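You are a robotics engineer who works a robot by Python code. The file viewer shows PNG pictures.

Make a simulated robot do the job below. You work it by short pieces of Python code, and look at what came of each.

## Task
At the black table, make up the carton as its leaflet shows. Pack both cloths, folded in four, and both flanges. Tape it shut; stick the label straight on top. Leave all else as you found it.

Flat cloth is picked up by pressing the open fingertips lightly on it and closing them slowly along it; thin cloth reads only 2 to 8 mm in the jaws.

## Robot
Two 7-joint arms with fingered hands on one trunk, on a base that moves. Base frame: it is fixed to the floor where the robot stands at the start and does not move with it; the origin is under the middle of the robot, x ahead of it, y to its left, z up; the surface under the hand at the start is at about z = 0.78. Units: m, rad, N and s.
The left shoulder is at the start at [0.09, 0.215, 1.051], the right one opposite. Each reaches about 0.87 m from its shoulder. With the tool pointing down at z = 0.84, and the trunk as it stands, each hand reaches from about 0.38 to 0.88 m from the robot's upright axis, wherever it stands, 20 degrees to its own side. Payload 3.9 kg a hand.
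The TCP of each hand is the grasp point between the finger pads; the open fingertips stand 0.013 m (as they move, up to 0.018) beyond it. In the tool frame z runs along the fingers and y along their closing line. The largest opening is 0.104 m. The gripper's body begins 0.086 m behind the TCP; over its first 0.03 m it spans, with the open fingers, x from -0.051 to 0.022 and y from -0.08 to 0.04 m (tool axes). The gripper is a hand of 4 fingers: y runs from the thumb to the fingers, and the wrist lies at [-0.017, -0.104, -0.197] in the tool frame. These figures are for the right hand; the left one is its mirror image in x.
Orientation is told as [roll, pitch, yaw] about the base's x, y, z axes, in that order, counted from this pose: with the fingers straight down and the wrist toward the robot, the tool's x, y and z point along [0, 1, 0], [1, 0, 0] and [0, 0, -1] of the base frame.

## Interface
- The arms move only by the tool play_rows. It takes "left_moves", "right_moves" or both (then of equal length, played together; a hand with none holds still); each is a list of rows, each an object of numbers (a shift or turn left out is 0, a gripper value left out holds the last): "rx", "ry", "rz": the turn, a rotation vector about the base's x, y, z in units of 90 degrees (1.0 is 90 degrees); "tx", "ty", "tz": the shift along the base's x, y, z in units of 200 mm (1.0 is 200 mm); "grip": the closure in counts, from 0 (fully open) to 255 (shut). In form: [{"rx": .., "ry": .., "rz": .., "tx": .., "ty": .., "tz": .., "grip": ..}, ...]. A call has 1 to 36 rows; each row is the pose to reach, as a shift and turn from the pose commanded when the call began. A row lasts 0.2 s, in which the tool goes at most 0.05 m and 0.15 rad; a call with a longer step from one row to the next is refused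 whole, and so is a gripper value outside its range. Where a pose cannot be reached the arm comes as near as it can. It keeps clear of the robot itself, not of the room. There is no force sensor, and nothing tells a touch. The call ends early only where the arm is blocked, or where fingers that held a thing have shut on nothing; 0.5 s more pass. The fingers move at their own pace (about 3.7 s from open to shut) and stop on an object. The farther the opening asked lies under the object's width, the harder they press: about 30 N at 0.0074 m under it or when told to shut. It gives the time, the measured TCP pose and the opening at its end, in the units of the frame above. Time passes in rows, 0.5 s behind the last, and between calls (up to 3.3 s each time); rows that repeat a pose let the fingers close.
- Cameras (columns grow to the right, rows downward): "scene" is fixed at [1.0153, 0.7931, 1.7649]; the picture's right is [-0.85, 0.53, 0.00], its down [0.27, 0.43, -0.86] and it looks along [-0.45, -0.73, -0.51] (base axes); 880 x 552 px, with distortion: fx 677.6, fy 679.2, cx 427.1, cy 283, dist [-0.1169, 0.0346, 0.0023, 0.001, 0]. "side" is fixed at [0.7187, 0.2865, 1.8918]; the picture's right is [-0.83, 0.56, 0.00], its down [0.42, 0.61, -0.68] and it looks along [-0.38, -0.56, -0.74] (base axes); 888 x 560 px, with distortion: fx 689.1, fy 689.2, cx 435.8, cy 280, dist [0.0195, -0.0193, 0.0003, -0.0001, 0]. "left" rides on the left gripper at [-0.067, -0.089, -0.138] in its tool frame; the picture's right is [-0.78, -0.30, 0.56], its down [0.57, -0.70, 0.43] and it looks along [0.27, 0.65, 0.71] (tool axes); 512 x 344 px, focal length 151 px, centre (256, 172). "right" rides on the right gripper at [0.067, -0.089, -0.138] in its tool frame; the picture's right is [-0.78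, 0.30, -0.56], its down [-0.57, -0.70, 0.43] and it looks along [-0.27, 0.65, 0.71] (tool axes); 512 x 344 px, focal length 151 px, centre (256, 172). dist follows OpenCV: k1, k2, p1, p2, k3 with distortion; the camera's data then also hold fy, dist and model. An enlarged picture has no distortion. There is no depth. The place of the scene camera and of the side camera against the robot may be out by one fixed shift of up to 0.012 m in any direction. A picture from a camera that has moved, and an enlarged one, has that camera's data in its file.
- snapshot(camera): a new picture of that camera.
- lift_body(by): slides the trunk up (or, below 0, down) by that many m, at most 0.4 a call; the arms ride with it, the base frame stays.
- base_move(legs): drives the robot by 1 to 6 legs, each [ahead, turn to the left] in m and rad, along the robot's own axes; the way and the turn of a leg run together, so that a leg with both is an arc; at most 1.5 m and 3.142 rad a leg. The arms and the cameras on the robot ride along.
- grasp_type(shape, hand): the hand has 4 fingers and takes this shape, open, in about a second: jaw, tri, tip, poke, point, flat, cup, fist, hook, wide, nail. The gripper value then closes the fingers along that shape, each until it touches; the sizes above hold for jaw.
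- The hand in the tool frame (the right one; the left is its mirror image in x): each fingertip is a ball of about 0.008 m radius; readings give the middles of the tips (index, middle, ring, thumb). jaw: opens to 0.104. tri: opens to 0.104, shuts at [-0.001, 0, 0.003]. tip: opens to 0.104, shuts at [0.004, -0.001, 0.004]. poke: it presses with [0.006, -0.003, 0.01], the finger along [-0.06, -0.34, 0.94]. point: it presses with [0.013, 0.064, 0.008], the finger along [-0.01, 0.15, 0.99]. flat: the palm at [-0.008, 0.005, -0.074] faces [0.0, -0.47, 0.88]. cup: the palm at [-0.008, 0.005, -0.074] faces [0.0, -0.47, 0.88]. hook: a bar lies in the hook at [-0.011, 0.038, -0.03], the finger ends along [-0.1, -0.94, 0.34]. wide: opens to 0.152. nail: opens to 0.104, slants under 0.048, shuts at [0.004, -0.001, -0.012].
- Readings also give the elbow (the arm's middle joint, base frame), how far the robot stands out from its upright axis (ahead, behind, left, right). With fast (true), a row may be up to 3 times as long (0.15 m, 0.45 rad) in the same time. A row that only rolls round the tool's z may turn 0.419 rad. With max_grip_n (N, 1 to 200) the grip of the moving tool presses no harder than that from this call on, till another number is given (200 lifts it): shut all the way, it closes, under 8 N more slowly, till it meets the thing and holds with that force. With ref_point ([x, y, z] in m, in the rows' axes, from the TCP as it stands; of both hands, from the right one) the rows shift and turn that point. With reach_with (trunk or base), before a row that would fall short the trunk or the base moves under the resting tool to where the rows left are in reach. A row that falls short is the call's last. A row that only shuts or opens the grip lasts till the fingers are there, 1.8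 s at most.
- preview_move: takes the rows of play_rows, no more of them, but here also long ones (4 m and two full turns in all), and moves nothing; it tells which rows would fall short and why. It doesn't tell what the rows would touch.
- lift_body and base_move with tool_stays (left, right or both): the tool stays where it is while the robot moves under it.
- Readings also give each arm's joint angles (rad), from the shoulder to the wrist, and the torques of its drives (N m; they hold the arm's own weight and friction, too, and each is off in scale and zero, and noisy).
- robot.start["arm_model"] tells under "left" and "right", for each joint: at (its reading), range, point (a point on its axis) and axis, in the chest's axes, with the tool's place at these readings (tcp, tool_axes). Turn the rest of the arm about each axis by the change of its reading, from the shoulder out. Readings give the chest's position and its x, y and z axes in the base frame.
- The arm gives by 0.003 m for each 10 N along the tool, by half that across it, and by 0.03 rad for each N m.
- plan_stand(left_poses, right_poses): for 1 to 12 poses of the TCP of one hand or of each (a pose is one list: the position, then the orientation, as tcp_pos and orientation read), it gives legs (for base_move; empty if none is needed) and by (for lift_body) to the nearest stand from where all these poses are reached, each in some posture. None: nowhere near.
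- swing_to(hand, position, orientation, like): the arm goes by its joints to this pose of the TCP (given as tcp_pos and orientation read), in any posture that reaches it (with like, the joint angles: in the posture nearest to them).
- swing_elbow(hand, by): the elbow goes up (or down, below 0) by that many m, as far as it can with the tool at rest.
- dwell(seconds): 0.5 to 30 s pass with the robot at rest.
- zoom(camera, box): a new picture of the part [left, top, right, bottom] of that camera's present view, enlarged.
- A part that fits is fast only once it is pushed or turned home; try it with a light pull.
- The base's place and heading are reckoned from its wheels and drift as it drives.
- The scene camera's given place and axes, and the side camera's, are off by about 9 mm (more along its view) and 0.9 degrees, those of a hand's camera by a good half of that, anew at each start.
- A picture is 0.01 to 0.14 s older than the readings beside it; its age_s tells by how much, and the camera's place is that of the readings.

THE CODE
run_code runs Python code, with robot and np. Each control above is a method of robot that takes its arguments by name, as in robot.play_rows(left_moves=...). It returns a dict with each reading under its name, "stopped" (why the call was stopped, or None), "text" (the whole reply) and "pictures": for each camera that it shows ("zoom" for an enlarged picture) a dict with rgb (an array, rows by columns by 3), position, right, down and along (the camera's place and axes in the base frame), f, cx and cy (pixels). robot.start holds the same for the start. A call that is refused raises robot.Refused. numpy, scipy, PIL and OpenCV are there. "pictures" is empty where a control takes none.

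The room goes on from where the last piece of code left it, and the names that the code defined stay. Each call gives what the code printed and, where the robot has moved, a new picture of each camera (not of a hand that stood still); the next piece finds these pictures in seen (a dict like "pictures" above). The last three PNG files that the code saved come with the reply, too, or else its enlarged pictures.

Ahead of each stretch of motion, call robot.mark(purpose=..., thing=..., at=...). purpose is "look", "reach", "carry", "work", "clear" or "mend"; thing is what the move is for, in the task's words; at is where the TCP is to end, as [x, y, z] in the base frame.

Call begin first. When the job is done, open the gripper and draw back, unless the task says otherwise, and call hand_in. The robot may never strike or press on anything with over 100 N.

Request:
begin()

```text
The code runs in /workdir/runs/start0.
t: 0.0
left_tcp_pos: [0.6015, -0.0933, 1.0046]
left_orientation: [-0.009, -0.002, -0.004]
left_finger_gap: 0.1036
left_shape: jaw
left_fingertips: [[-0.0117, 0.0598, 0.0032], [0.0107, 0.0602, 0.0045], [0.035, 0.0601, -0.0006], [0.0004, -0.0603, 0.0011]]
left_joint angles: [1.868, 0.574, -1.248, 1.229, -1.827, 1.452, -2.077]
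left_joint torques: [17.4, 5.19, 7.91, -0.95, -0.08, -0.04, -0.23]
left_elbow: [0.3601, 0.237, 1.1551]
right_tcp_pos: [0.389, -0.4684, 0.9396]
right_orientation: [0.002, 0.0, -0.003]
right_finger_gap: 0.1036
right_shape: jaw
right_fingertips: [[0.0121, 0.0583, 0.0028], [-0.0114, 0.0606, 0.0046], [-0.0348, 0.0589, -0.0003], [-0.0003, -0.0605, 0.0013]]
right_joint angles: [-0.443, 1.105, 0.942, 2.325, 1.388, -1.566, 0.276]
right_joint torques: [4.03, 10.08, 8.24, 0.85, -0.79, 0.74, 0.06]
right_elbow: [-0.0011, -0.489, 0.929]
trunk travel left (down, up): [-0.479, 0.461]
robot x, y, heading: [0.001, -0.0002, -0.003]
stands out: [0.68, 0.24, 0.3, 0.55]
chest position: [0.0002, 0.0001, 1.0259]
chest axes: [[1.0, 0.0, -0.0001], [0.0, 1.0, 0.0002], [0.0001, -0.0002, 1.0]]
at 0 s; pictures: scene, right, left, side
```

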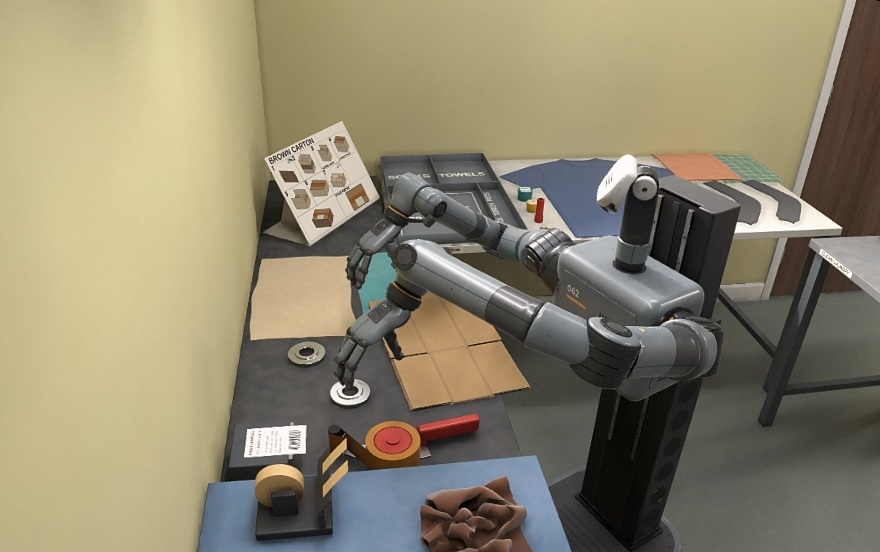

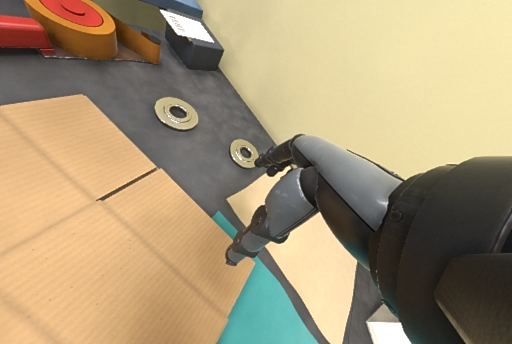

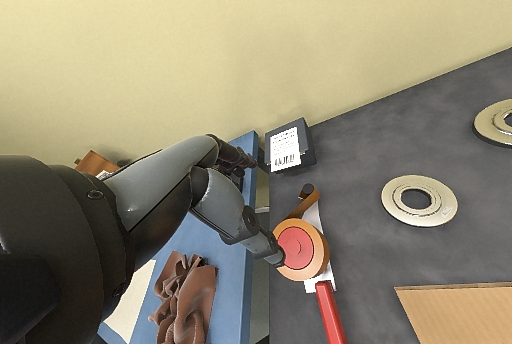

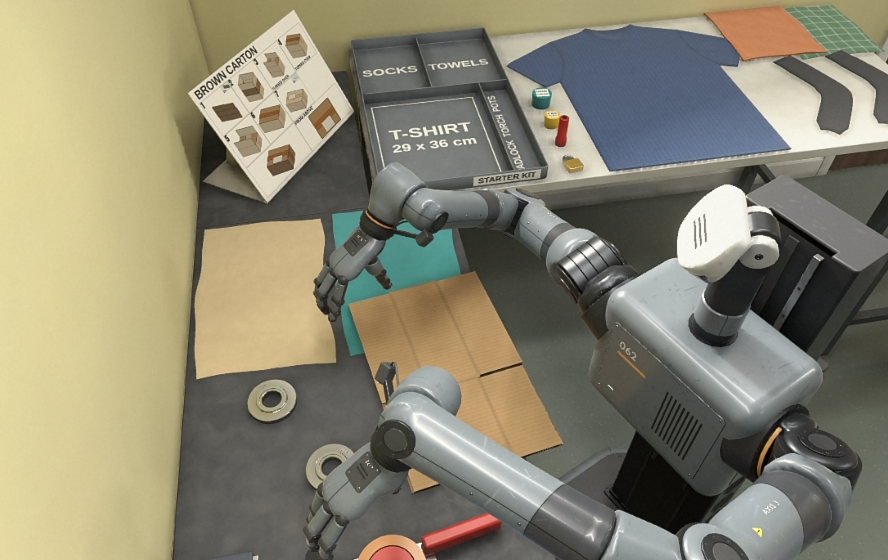

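```python
from PIL import Image
import json
def save(p,name):
    Image.fromarray(np.asarray(p['rgb']).astype('uint8')).save(name)
r=robot.zoom(camera='side',box=[180,0,370,210])
print(r.keys()); print(r['text'])
print({k:v for k,v in r['pictures']['zoom'].items() if k!='rgb'})
save(r['pictures']['zoom'],'leaf.png')
r=robot.zoom(camera='scene',box=[255,110,390,255])
save(r['pictures']['zoom'],'leaf2.png')
print(robot.start.keys())
print(robot.start['arm_model'])
```

```text
dict_keys(['stopped', 'text', '2.68 times; it has an f, cx and cy of its own', 'pictures'])
2.68 times; it has an f, cx and cy of its own
{'position': array([0.7187, 0.2865, 1.8918]), 'right': array([-0.8265,  0.5629,  0.    ]), 'down': array([ 0.4153,  0.6097, -0.6751]), 'along': array([-0.3801, -0.558 , -0.7377]), 'f': 1849.7, 'cx': 874.3, 'cy': 749.6, 'age_s': 0.112}
dict_keys(['stopped', 'text', 't', 'left_tcp_pos', 'left_orientation', 'left_finger_gap', 'left_shape', 'left_fingertips', 'left_joint angles', 'left_joint torques', 'left_elbow', 'right_tcp_pos', 'right_orientation', 'right_finger_gap', 'right_shape', 'right_fingertips', 'right_joint angles', 'right_joint torques', 'right_elbow', 'trunk travel left (down, up)', 'robot x, y, heading', 'stands out', 'chest position', 'chest axes', 'pictures', 'arm_model'])
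{'left': {'at': [1.8668, 0.57404, -1.24721, 1.22819, -1.82701, 1.45159, -2.07712], 'range': [[-1.15192, 2.96706], [-0.40143, 2.56563], [-2.56563, 2.56563], [0.03491, 2.51327], [-2.86234, 2.86234], [-2.00713, 2.00713], [-3.00197, 3.00197]], 'point': [[0.0699, 0.1537, 0.0001], [0.0895, 0.2154, 0.0254], [0.1694, 0.2306, 0.0556], [0.3603, 0.2368, 0.1289], [0.434, 0.157, 0.16], [0.496, -0.0742, 0.1751], [0.5293, -0.0747, 0.1313]], 'axis': [[0.0, -0.9554, -0.2954], [-0.2919, -0.2825, 0.9138], [-0.9208, -0.1756, -0.3484], [0.359, -0.032, -0.9328], [-0.4531, 0.8678, -0.2042], [0.6983, 0.4878, 0.5238], [-0.6041, 0.0091, 0.7969]], 'slides': [False, False, False, False, False, False, False], 'tcp': [0.601, -0.0931, -0.021], 'tool_axes': [[0.0029, 1.0, -0.0092], [1.0, -0.0029, 0.0029], [0.0028, -0.0092, -1.0]]}, 'right': {'at': [-0.44262, 1.10532, 0.94283, 2.3253, 1.38754, -1.56573, 0.27559], 'range': [[-1.15192, 2.96706], [-0.40143, 2.56563], [-2.56563, 2.56563], [0.03491, 2.51327], [-2.86234, 2.86234], [-2.00713, 2.00713], [-3.00197, 3.00197]], 'point': [[0.0699, -0.1534, 0.0001], [0.0611, -0.2223, 0.002], [0.0353, -0.2981, -0.0314], [-0.0015, -0.4885, -0.0965], [0.0922, -0.4876, -0.0332], [0.2843, -0.4848, 0.1103], [0.3174, -0.4849, 0.0665]], 'axis': [[0.0, -0.9553, 0.2957], [-0.9037, 0.1266, 0.409], [-0.2967, -0.874, -0.385], [-0.55, -0.1732, 0.817], [0.772, 0.2678, 0.5765], [0.2131, -0.9635, 0.1622], [0.6027, -0.001, -0.798]], 'slides': [False, False, False, False, False, False, False], 'tcp': [0.389, -0.4681, -0.0861], 'tool_axes': [[0.0042, 1.0, 0.0019], [1.0, -0.0042, 0.0011], [0.0011, 0.0019, -1.0]]}}
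at 0 s; pictures: leaf.png, leaf2.png
```

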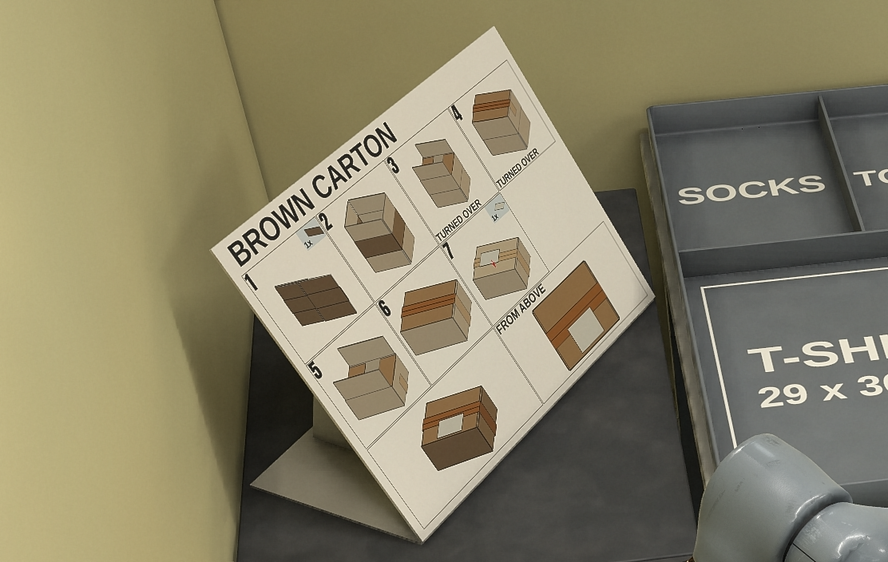

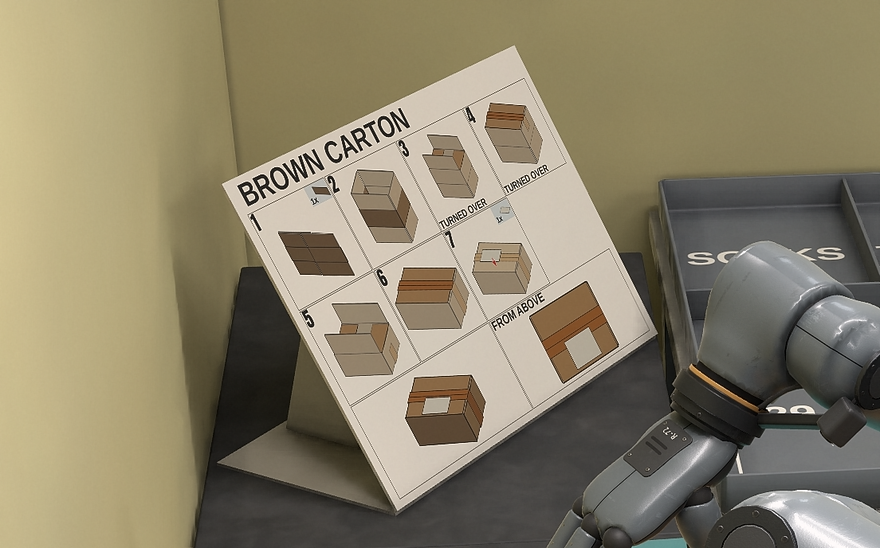

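```python
import cv2
def Z(cam,box,name=None):
    r=robot.zoom(camera=cam,box=box); p=r['pictures']['zoom']
    if name: save(p,name)
    return p
def ray(p,u,v):
    x=(u-p['cx'])/p['f']; y=(v-p['cy'])/p.get('fy',p['f'])
    if 'dist' in p and p['dist'] is not None:
        K=np.array([[p['f'],0,p['cx']],[0,p.get('fy',p['f']),p['cy']],[0,0,1.]])
        x,y=cv2.undistortPoints(np.array([[[u,v]]],float),K,np.array(p['dist'],float))[0,0]
    d=np.array(p['right'])*x+np.array(p['down'])*y+np.array(p['along'])
    return np.array(p['position']),d/np.linalg.norm(d)
def onz(p,u,v,z):
    o,d=ray(p,u,v); return o+d*(z-o[2])/d[2]
def proj(p,P):
    P=np.atleast_2d(P)-np.array(p['position'])
    c=np.stack([P@p['right'],P@p['down'],P@p['along']],1)
    if 'dist' in p and p['dist'] is not None:
        K=np.array([[p['f'],0,p['cx']],[0,p.get('fy',p['f']),p['cy']],[0,0,1.]])
        return cv2.projectPoints(c,np.zeros(3),np.zeros(3),K,np.array(p['dist'],float))[0][:,0]
    return np.stack([p['cx']+p['f']*c[:,0]/c[:,2],p['cy']+p['f']*c[:,1]/c[:,2]],1)
def tri(*obs):
    A=np.zeros((3,3));b=np.zeros(3);rs=[]
    for p,u,v in obs:
        o,d=ray(p,u,v);M=np.eye(3)-np.outer(d,d);A+=M;b+=M@o;rs.append((o,d))
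    X=np.linalg.solve(A,b)
    return X,[float(np.linalg.norm(np.cross(X-o,d))) for o,d in rs]
print({k:v for k,v in robot.start['pictures']['side'].items() if k!='rgb'})
p=Z('side',[215,20,330,130],'a.png')
p=Z('side',[200,80,360,190],'b.png')
```

```text
{'position': array([0.7187, 0.2865, 1.8918]), 'right': array([-0.8265,  0.5629,  0.    ]), 'down': array([ 0.4153,  0.6097, -0.6751]), 'along': array([-0.3801, -0.558 , -0.7377]), 'f': 689.1, 'cx': 435.8, 'cy': 280.0, 'fy': 689.2, 'dist': array([ 0.0195, -0.0193,  0.0003, -0.0001,  0.    ]), 'model': 'radial', 'age_s': 0.112}
at 0 s; pictures: a.png, b.png
```

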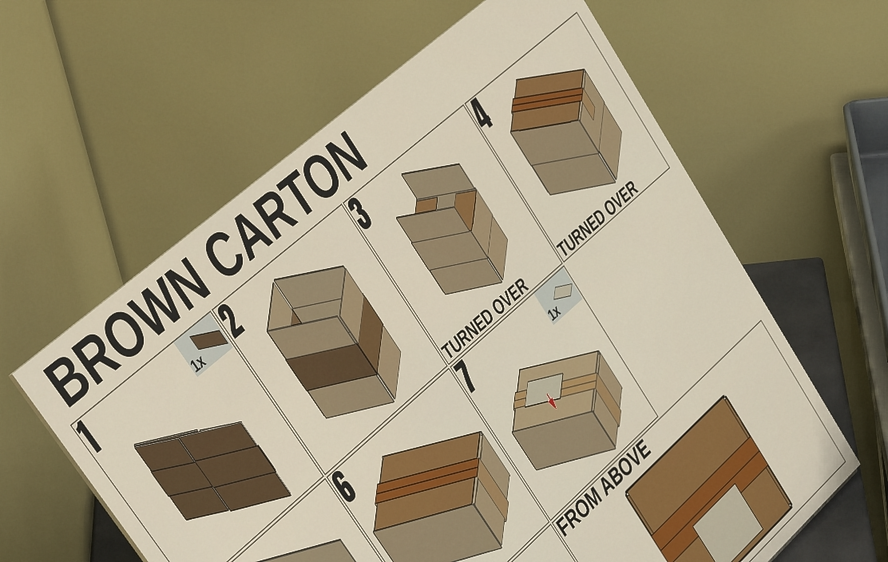

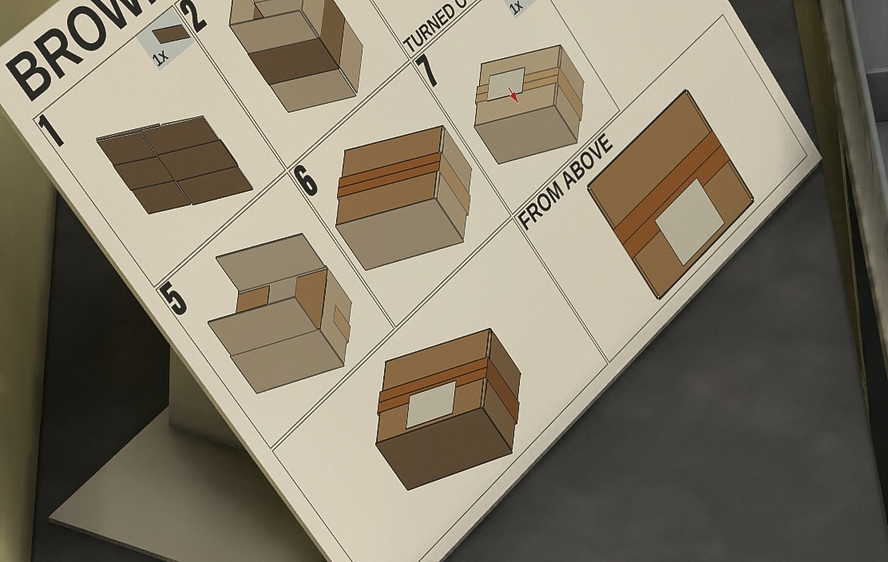

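```python
pL=Z('side',[180,0,370,210])
corn=[(211,249),(494,27),(655,297),(423,543)]
W,H=1500,1300
# directions of the corners; use homography in the zoom's pixel coordinates
Hm=cv2.getPerspectiveTransform(np.float32([(0,0),(W,0),(W,H),(0,H)]),np.float32(corn))
uu,vv=np.meshgrid(np.arange(W),np.arange(H))
q=cv2.perspectiveTransform(np.stack([uu,vv],-1).reshape(-1,1,2).astype('float32'),Hm).reshape(H,W,2)
xn=(q[...,0]-pL['cx'])/pL['f']; yn=(q[...,1]-pL['cy'])/pL['f']
out=np.zeros((H,W,3),'uint8')
for box in ([180,0,325,90],[230,0,375,90],[180,60,325,150],[230,60,375,150],[180,120,325,210],[230,120,375,210]):
    p=Z('side',box)
    mx=(xn*p['f']+p['cx']).astype('float32'); my=(yn*p['f']+p['cy']).astype('float32')
    im=np.asarray(p['rgb']).astype('uint8'); h,w=im.shape[:2]
    ok=(mx>2)&(mx<w-3)&(my>2)&(my<h-3)
    o=cv2.remap(im,mx,my,cv2.INTER_CUBIC); out[ok]=o[ok]
Image.fromarray(out).save('leafrect.png')
```

```text
at 0 s; pictures: leafrect.png
```

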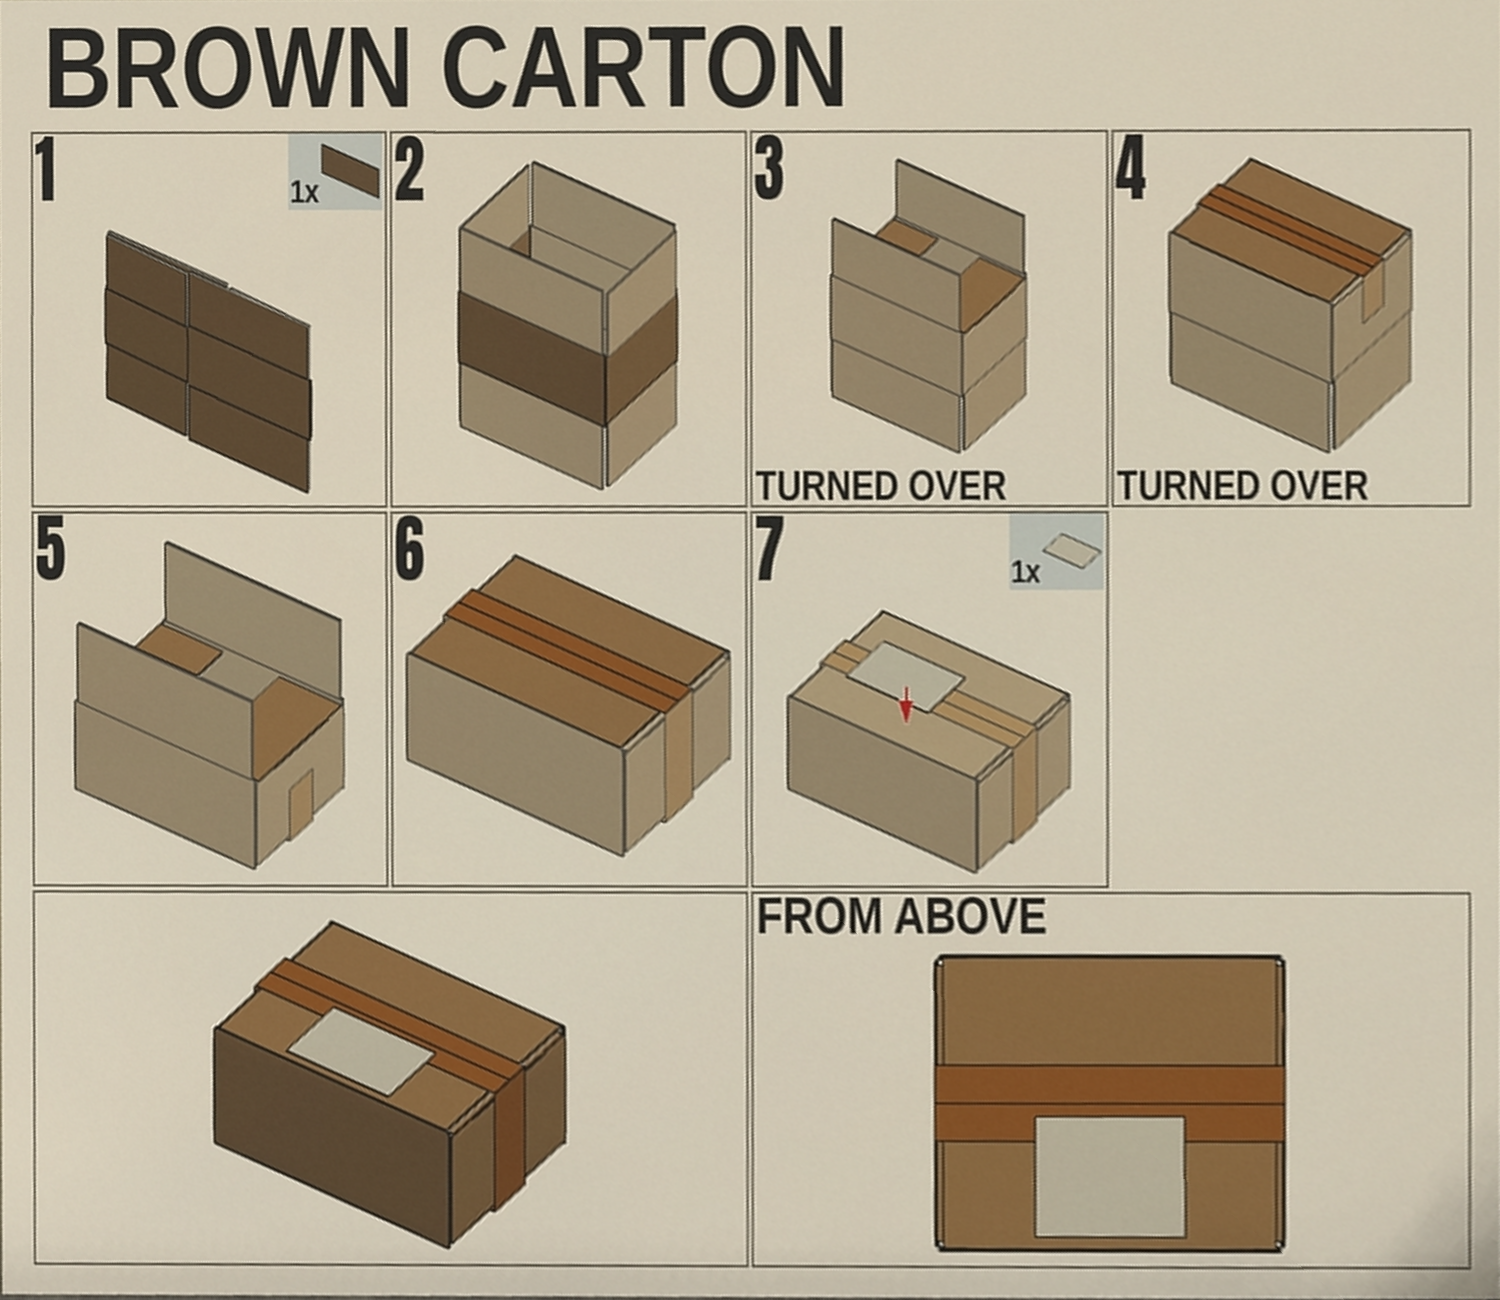

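```python
p1=Z('scene',[215,395,495,552],'a.png')
p2=Z('scene',[320,405,490,490],'b.png')
p3=Z('side',[300,250,580,510],'c.png')
```

```text
at 0 s; pictures: a.png, b.png, c.png
```

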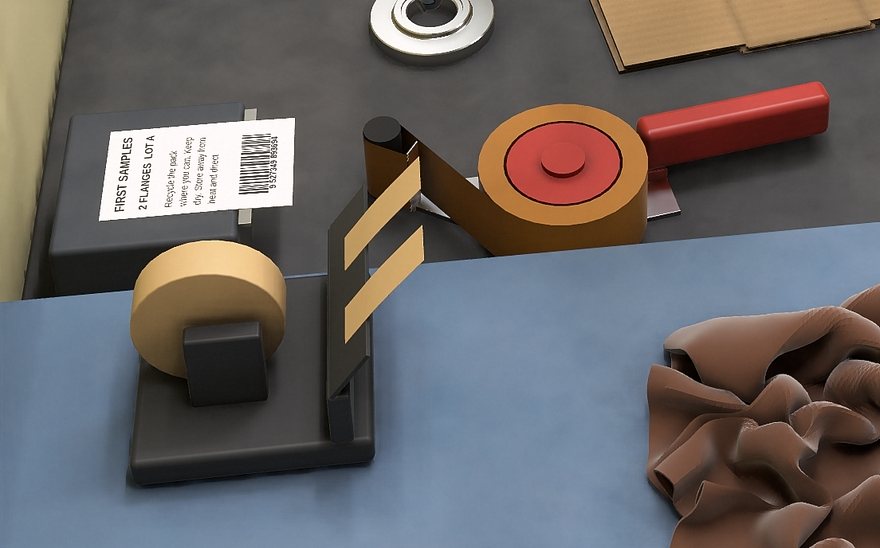

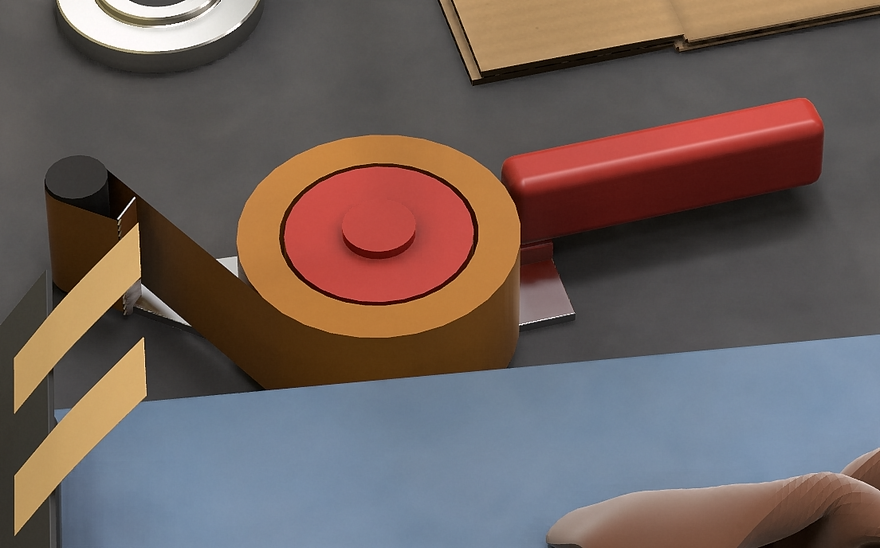

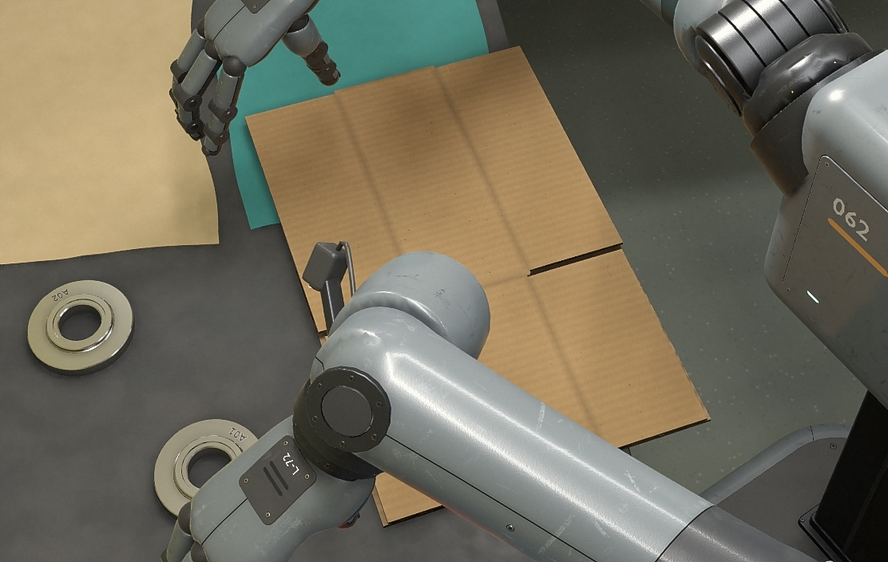

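```python
def ortho(p,z,xr=(0.1,1.0),yr=(-1.3,0.5),s=800,grid=0.1):
    # image: up = +x, left = +y
    ys=np.arange(yr[1],yr[0],-1/s); xs=np.arange(xr[1],xr[0],-1/s)
    Y,X=np.meshgrid(ys,xs)
    P=np.stack([X,Y,np.full_like(X,z)],-1).reshape(-1,3)
    Pc=P-np.array(p['position'])
    c=np.stack([Pc@p['right'],Pc@p['down'],Pc@p['along']],1)
    x=c[:,0]/c[:,2];y=c[:,1]/c[:,2]
    if 'dist' in p and p['dist'] is not None:
        k1,k2,p1,p2,k3=p['dist']; r2=x*x+y*y; m=1+k1*r2+k2*r2*r2+k3*r2**3
        x,y=x*m+2*p1*x*y+p2*(r2+2*x*x), y*m+p1*(r2+2*y*y)+2*p2*x*y
    u=(x*p['f']+p['cx']);v=(y*p.get('fy',p['f'])+p['cy'])
    u[c[:,2]<=0]=-10
    o=cv2.remap(np.asarray(p['rgb']).astype('uint8'),u.reshape(X.shape).astype('float32'),v.reshape(X.shape).astype('float32'),cv2.INTER_CUBIC)
    o=np.ascontiguousarray(o)
    if grid:
        ov=o.copy()
        for gx in np.arange(np.ceil(xr[0]/grid-1e-6)*grid,xr[1]+1e-6,grid):
            r=int(round((xr[1]-gx)*s)); cv2.line(ov,(0,r),(o.shape[1],r),(0,255,255),1); cv2.putText(o,'%.2f'%gx,(2,r-2),0,0.4,(255,0,0),1); cv2.putText(ov,'%.2f'%gx,(2,r-2),0,0.4,(255,0,0),1)
        for gy in np.arange(np.ceil(yr[0]/grid-1e-6)*grid,yr[1]+1e-6,grid):
            cc=int(round((yr[1]-gy)*s)); cv2.line(ov,(cc,0),(cc,o.shape[0]),(0,255,255),1); cv2.putText(o,'%.2f'%gy,(cc+2,12),0,0.4,(255,0,0),1); cv2.putText(ov,'%.2f'%gy,(cc+2,12),0,0.4,(255,0,0),1)
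        o=cv2.addWeighted(o,0.7,ov,0.3,0)
    return o
def sv(o,n): Image.fromarray(o).save(n)
S0=robot.start['pictures']
sv(ortho(S0['scene'],0.78),'a.png'); sv(ortho(S0['side'],0.78),'b.png')
sv(np.vstack([ortho(S0['left'],0.78,s=600),ortho(S0['right'],0.78,s=600)]),'c.png')
```

```text
at 0 s; pictures: a.png, b.png, c.png
```

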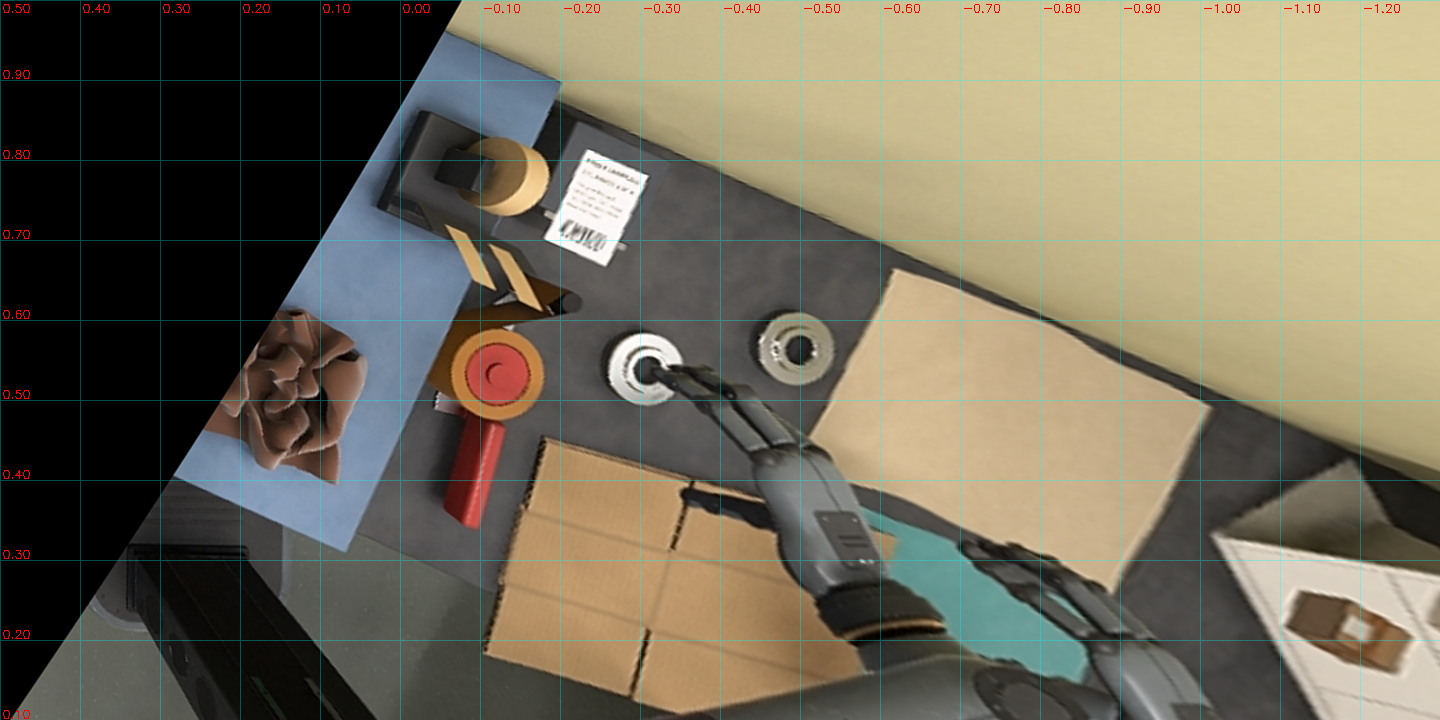

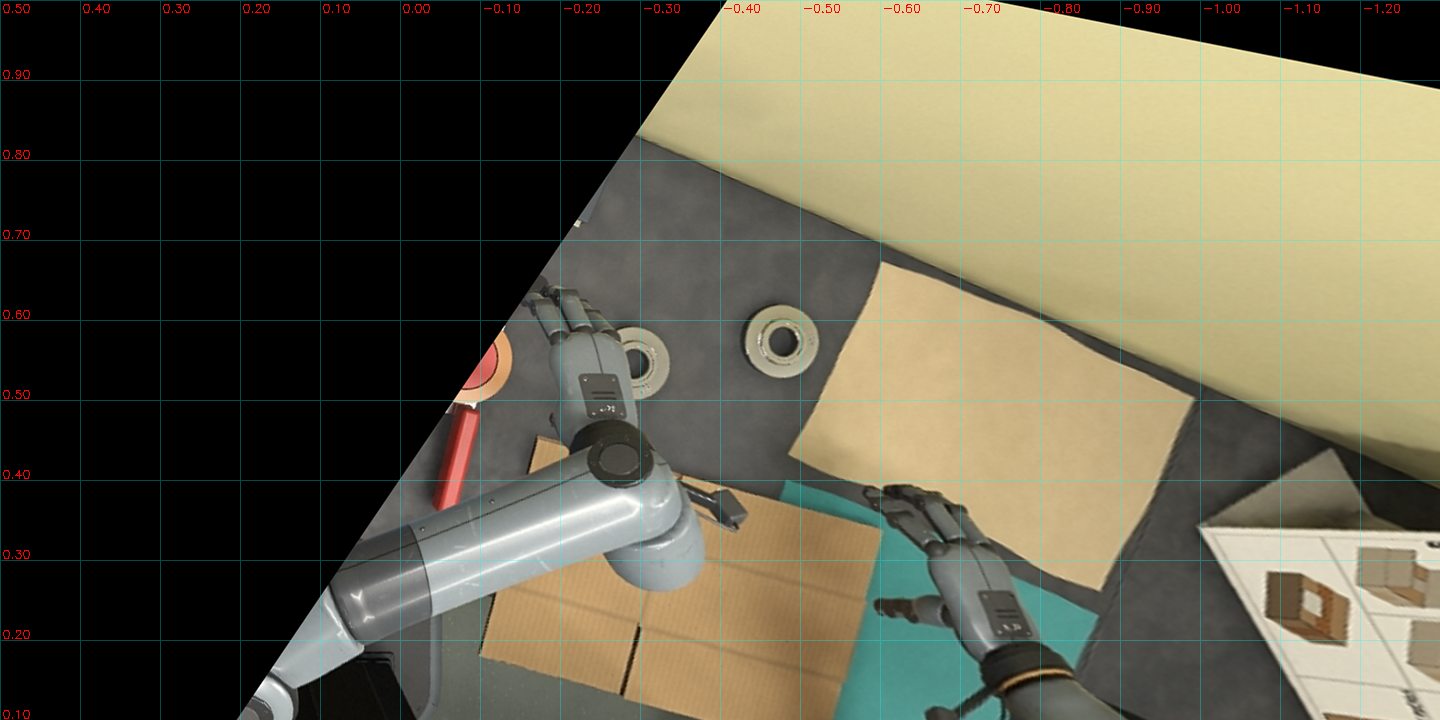

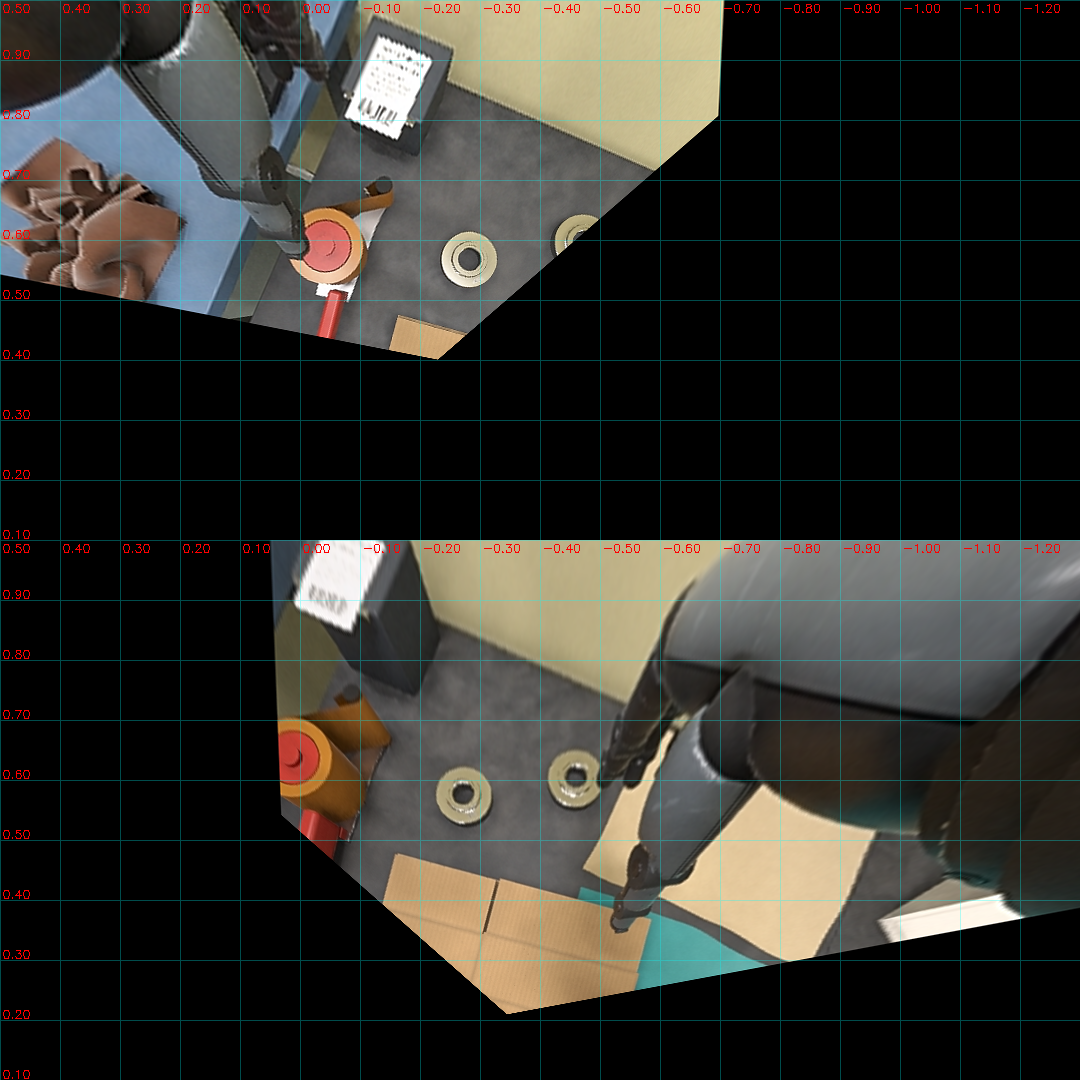

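```python
zl=Z('left',[250,100,400,330],'a.png')
zr=Z('right',[0,0,240,160],'b.png')
zl2=Z('left',[360,80,512,344],'c.png')
```

```text
at 0 s; pictures: a.png, b.png, c.png
```

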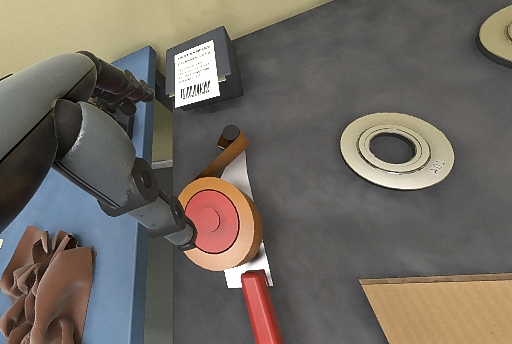

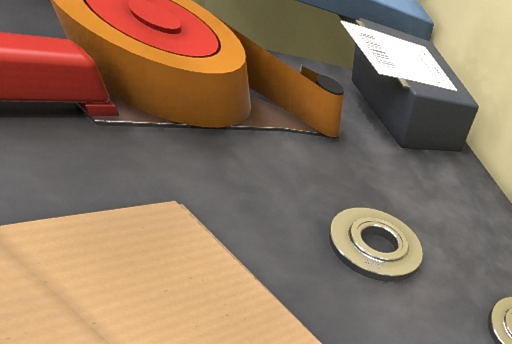

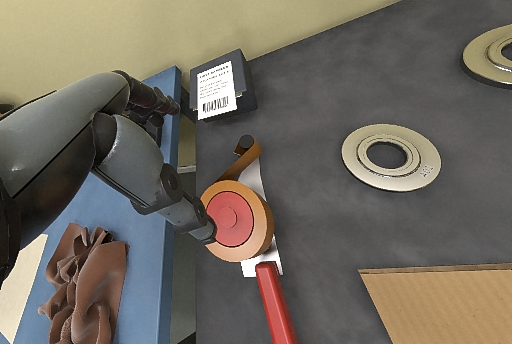

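```python
def big(p,name,k=2):
    im=np.asarray(p['rgb']).astype('uint8'); im=cv2.resize(im,None,fx=k,fy=k,interpolation=cv2.INTER_CUBIC); sv(im,name)
zl=Z('left',[265,175,350,235]); big(zl,'a.png')
zr=Z('right',[90,10,180,70]); big(zr,'b.png')
zs=Z('scene',[315,415,385,470]); big(zs,'c.png',1.3)
```

```text
at 0 s; pictures: a.png, b.png, c.png
```

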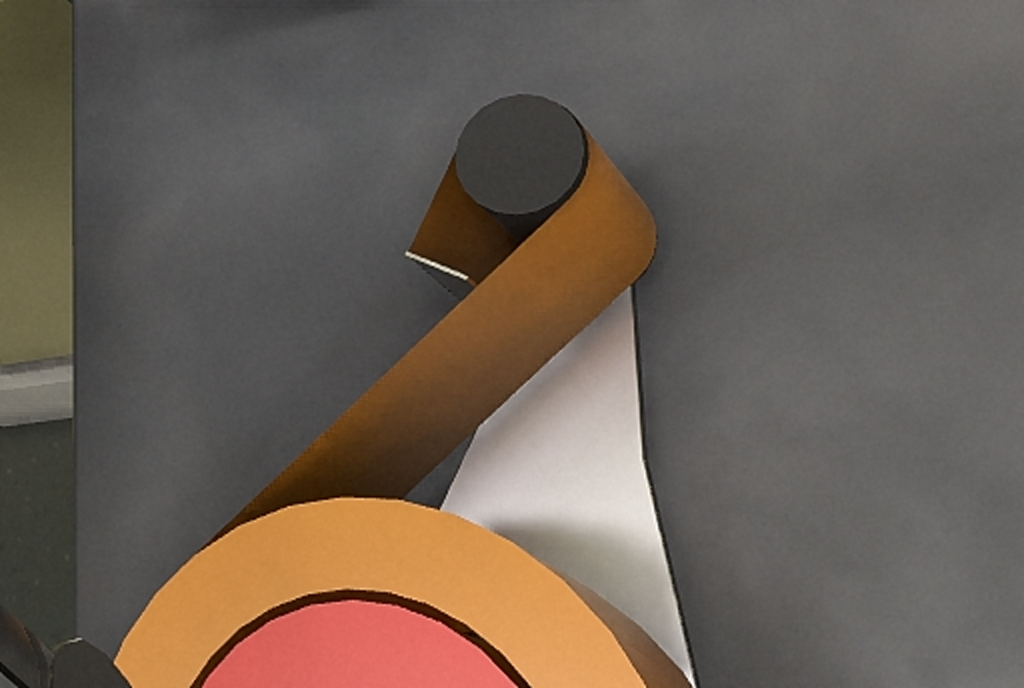

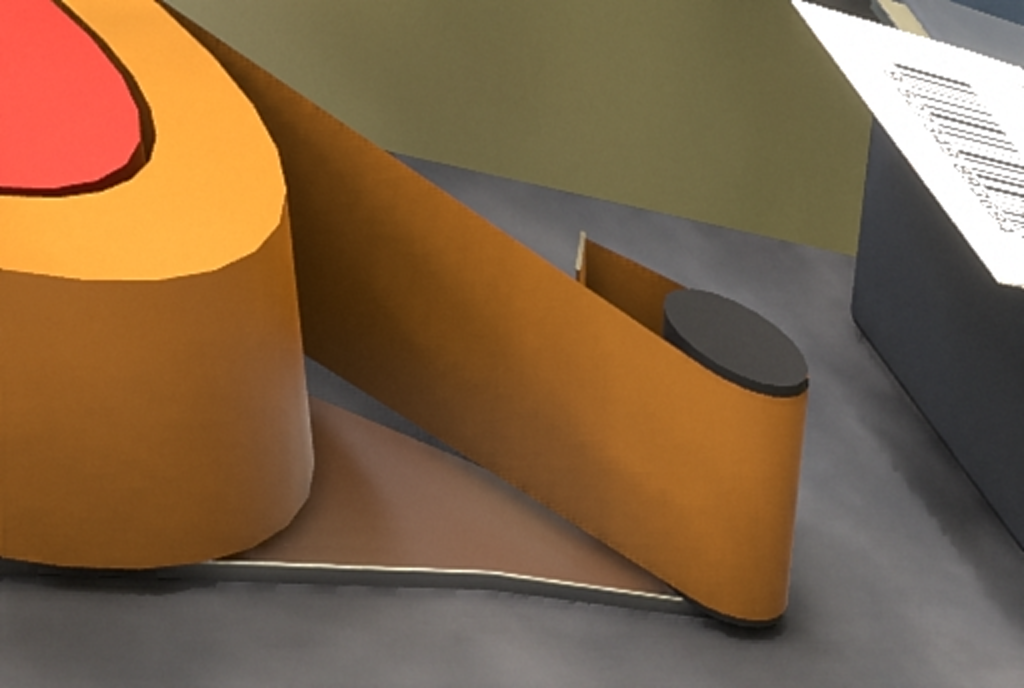

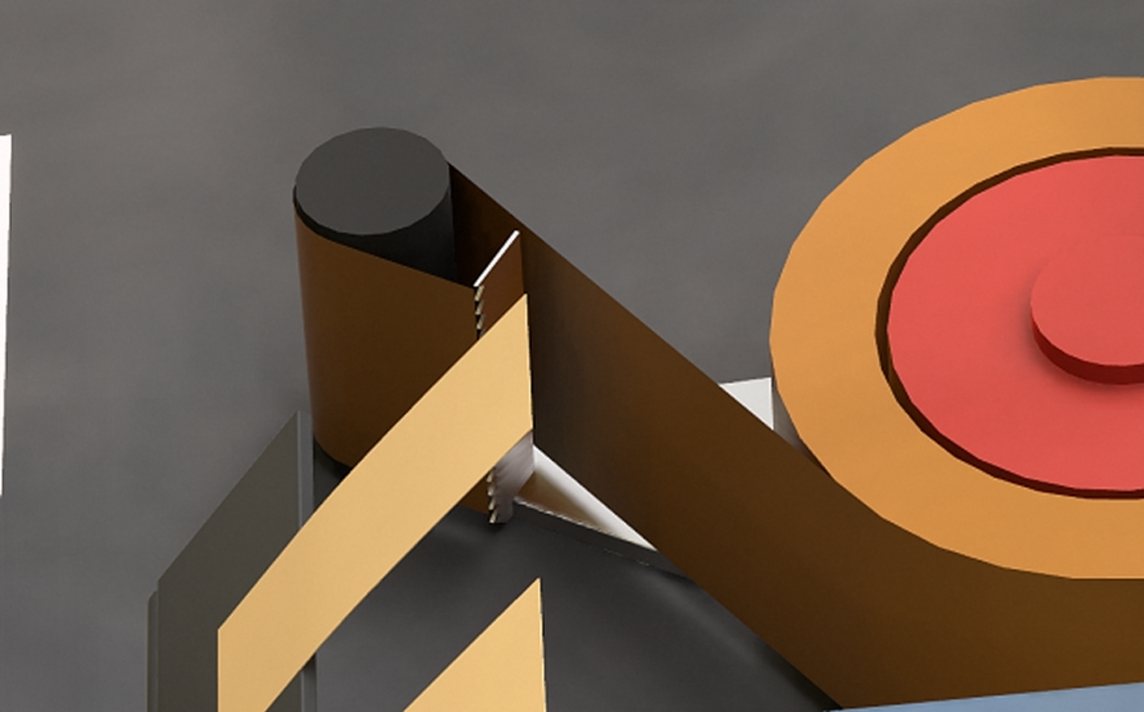

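```python
z1=Z('scene',[370,335,480,415],'a.png')
z2=Z('scene',[430,325,540,410],'b.png')
z3=Z('right',[60,85,190,215]); big(z3,'c.png')
```

```text
at 0 s; pictures: a.png, b.png, c.png
```

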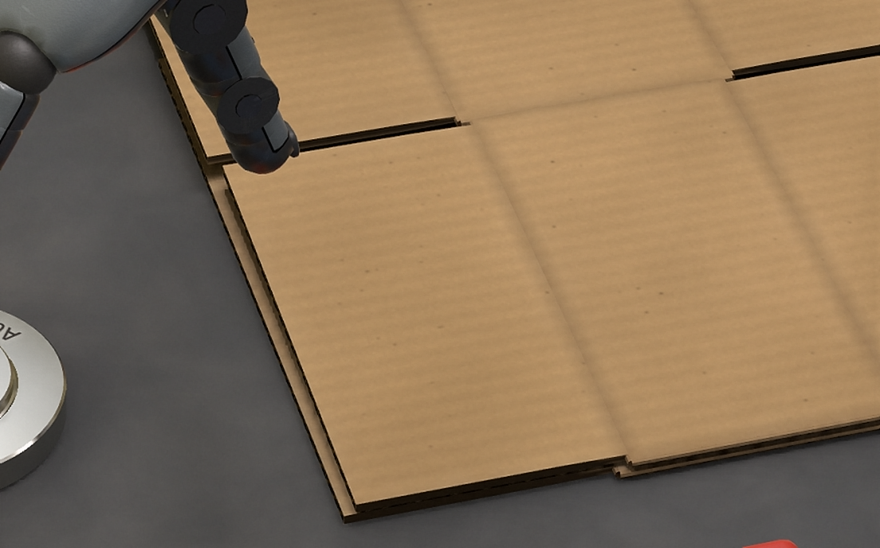

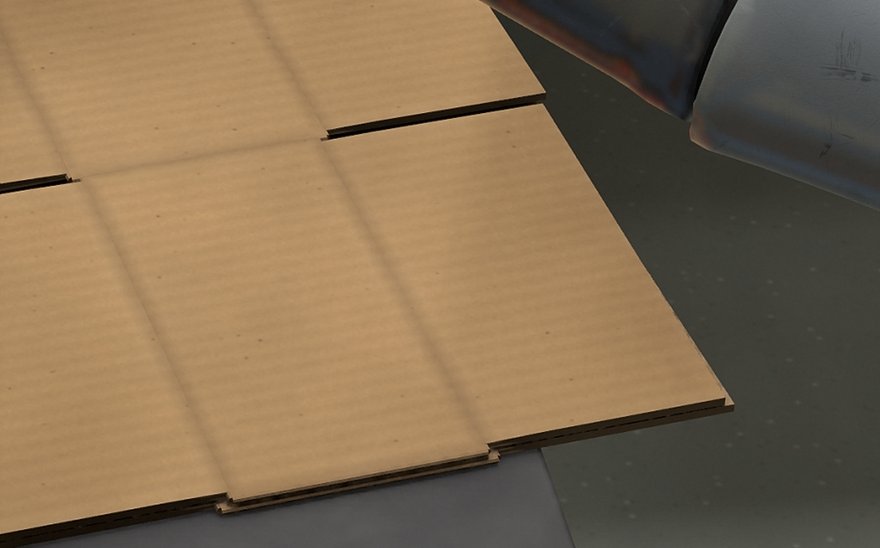

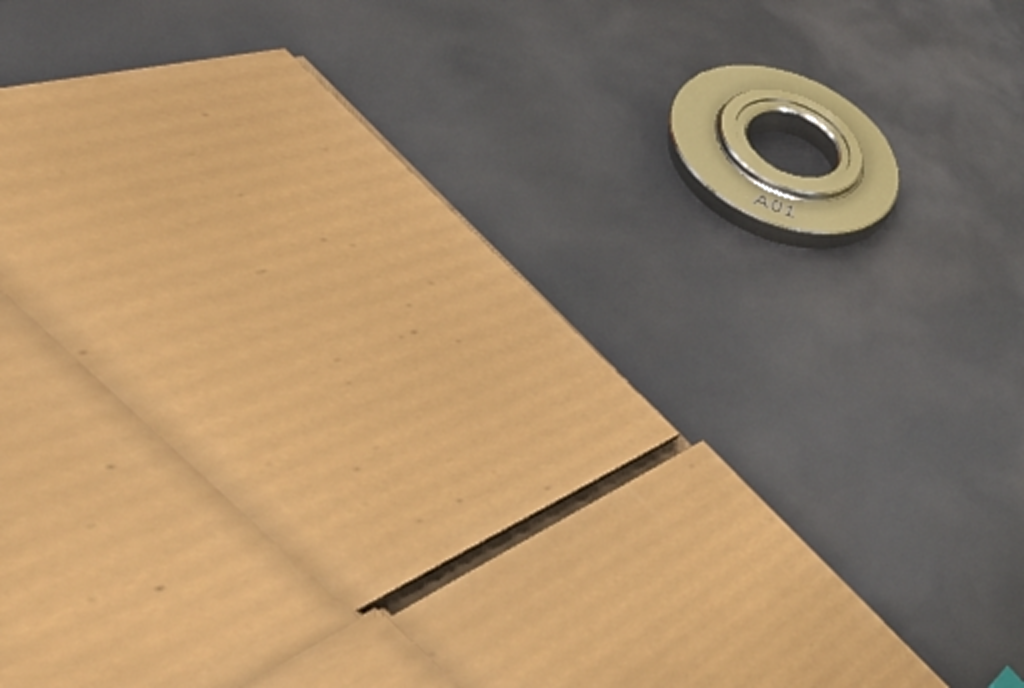

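```python
from scipy.spatial.transform import Rotation as Rot
from scipy.optimize import least_squares
def zoom_at(cam,P,half=None,base=None):
    """six-fold enlargement around the projection of P"""
    b=base if base is not None else robot.snapshot(camera=cam)['pictures'][cam]
    h,w=np.asarray(b['rgb']).shape[:2]
    u,v=proj(b,np.array(P,float))[0]
    hw=w/12 if half is None else half; hh=hw*h/w
    if not(0<u<w and 0<v<h): return None
    l=min(max(u-hw,0),w-2*hw); t=min(max(v-hh,0),h-2*hh)
    return Z(cam,[int(l),int(t),int(l+2*hw),int(t+2*hh)])
PTS={'cA':(0.462,-0.165,0.787),'cD':(0.188,-0.10,0.787),'cE':(0.135,-0.28,0.787),'cG':(0.35,-0.59,0.787),'cH':(0.07,-0.53,0.787),
 'b1':(0.44,-0.48,0.782),'b2':(0.675,-0.60,0.782),'b3':(0.505,-0.99,0.782),'b4':(0.27,-0.865,0.782),
 'f1':(0.555,-0.28,0.79),'f2':(0.585,-0.465,0.79),'hub':(0.57,-0.06,0.845),'rol':(0.66,-0.13,0.835),'l1':(0.73,-0.115,0.835),'l2':(0.70,-0.185,0.835)}
CROPS={}
def montage(cams,names,S=200,base=S0):
    tiles=[]
    for n in names:
        for c in cams:
            p=zoom_at(c,PTS[n],base=base[c])
            if p is None: continue
            u,v=proj(p,np.array(PTS[n]))[0]; u=int(u);v=int(v)
            im=np.asarray(p['rgb']).astype('uint8'); im=cv2.copyMakeBorder(im,S,S,S,S,cv2.BORDER_CONSTANT)
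            t=im[v+S-S//2:v+S+S//2,u+S-S//2:u+S+S//2].copy()
            if t.shape[:2]!=(S,S): continue
            cv2.putText(t,n+' '+c,(3,12),0,0.45,(255,0,255),1)
            CROPS[(n,c)]=(p,u-S//2,v-S//2,len(tiles))
            tiles.append(t)
    nc=7
    while len(tiles)%nc: tiles.append(np.zeros((S,S,3),'uint8'))
    return np.vstack([np.hstack(tiles[i:i+nc]) for i in range(0,len(tiles),nc)])
m=montage(['scene','side','left','right'],list(PTS))
sv(m,'a.png'); print(m.shape)
```

```text
(1400, 1400, 3)
at 0 s; pictures: a.png
```

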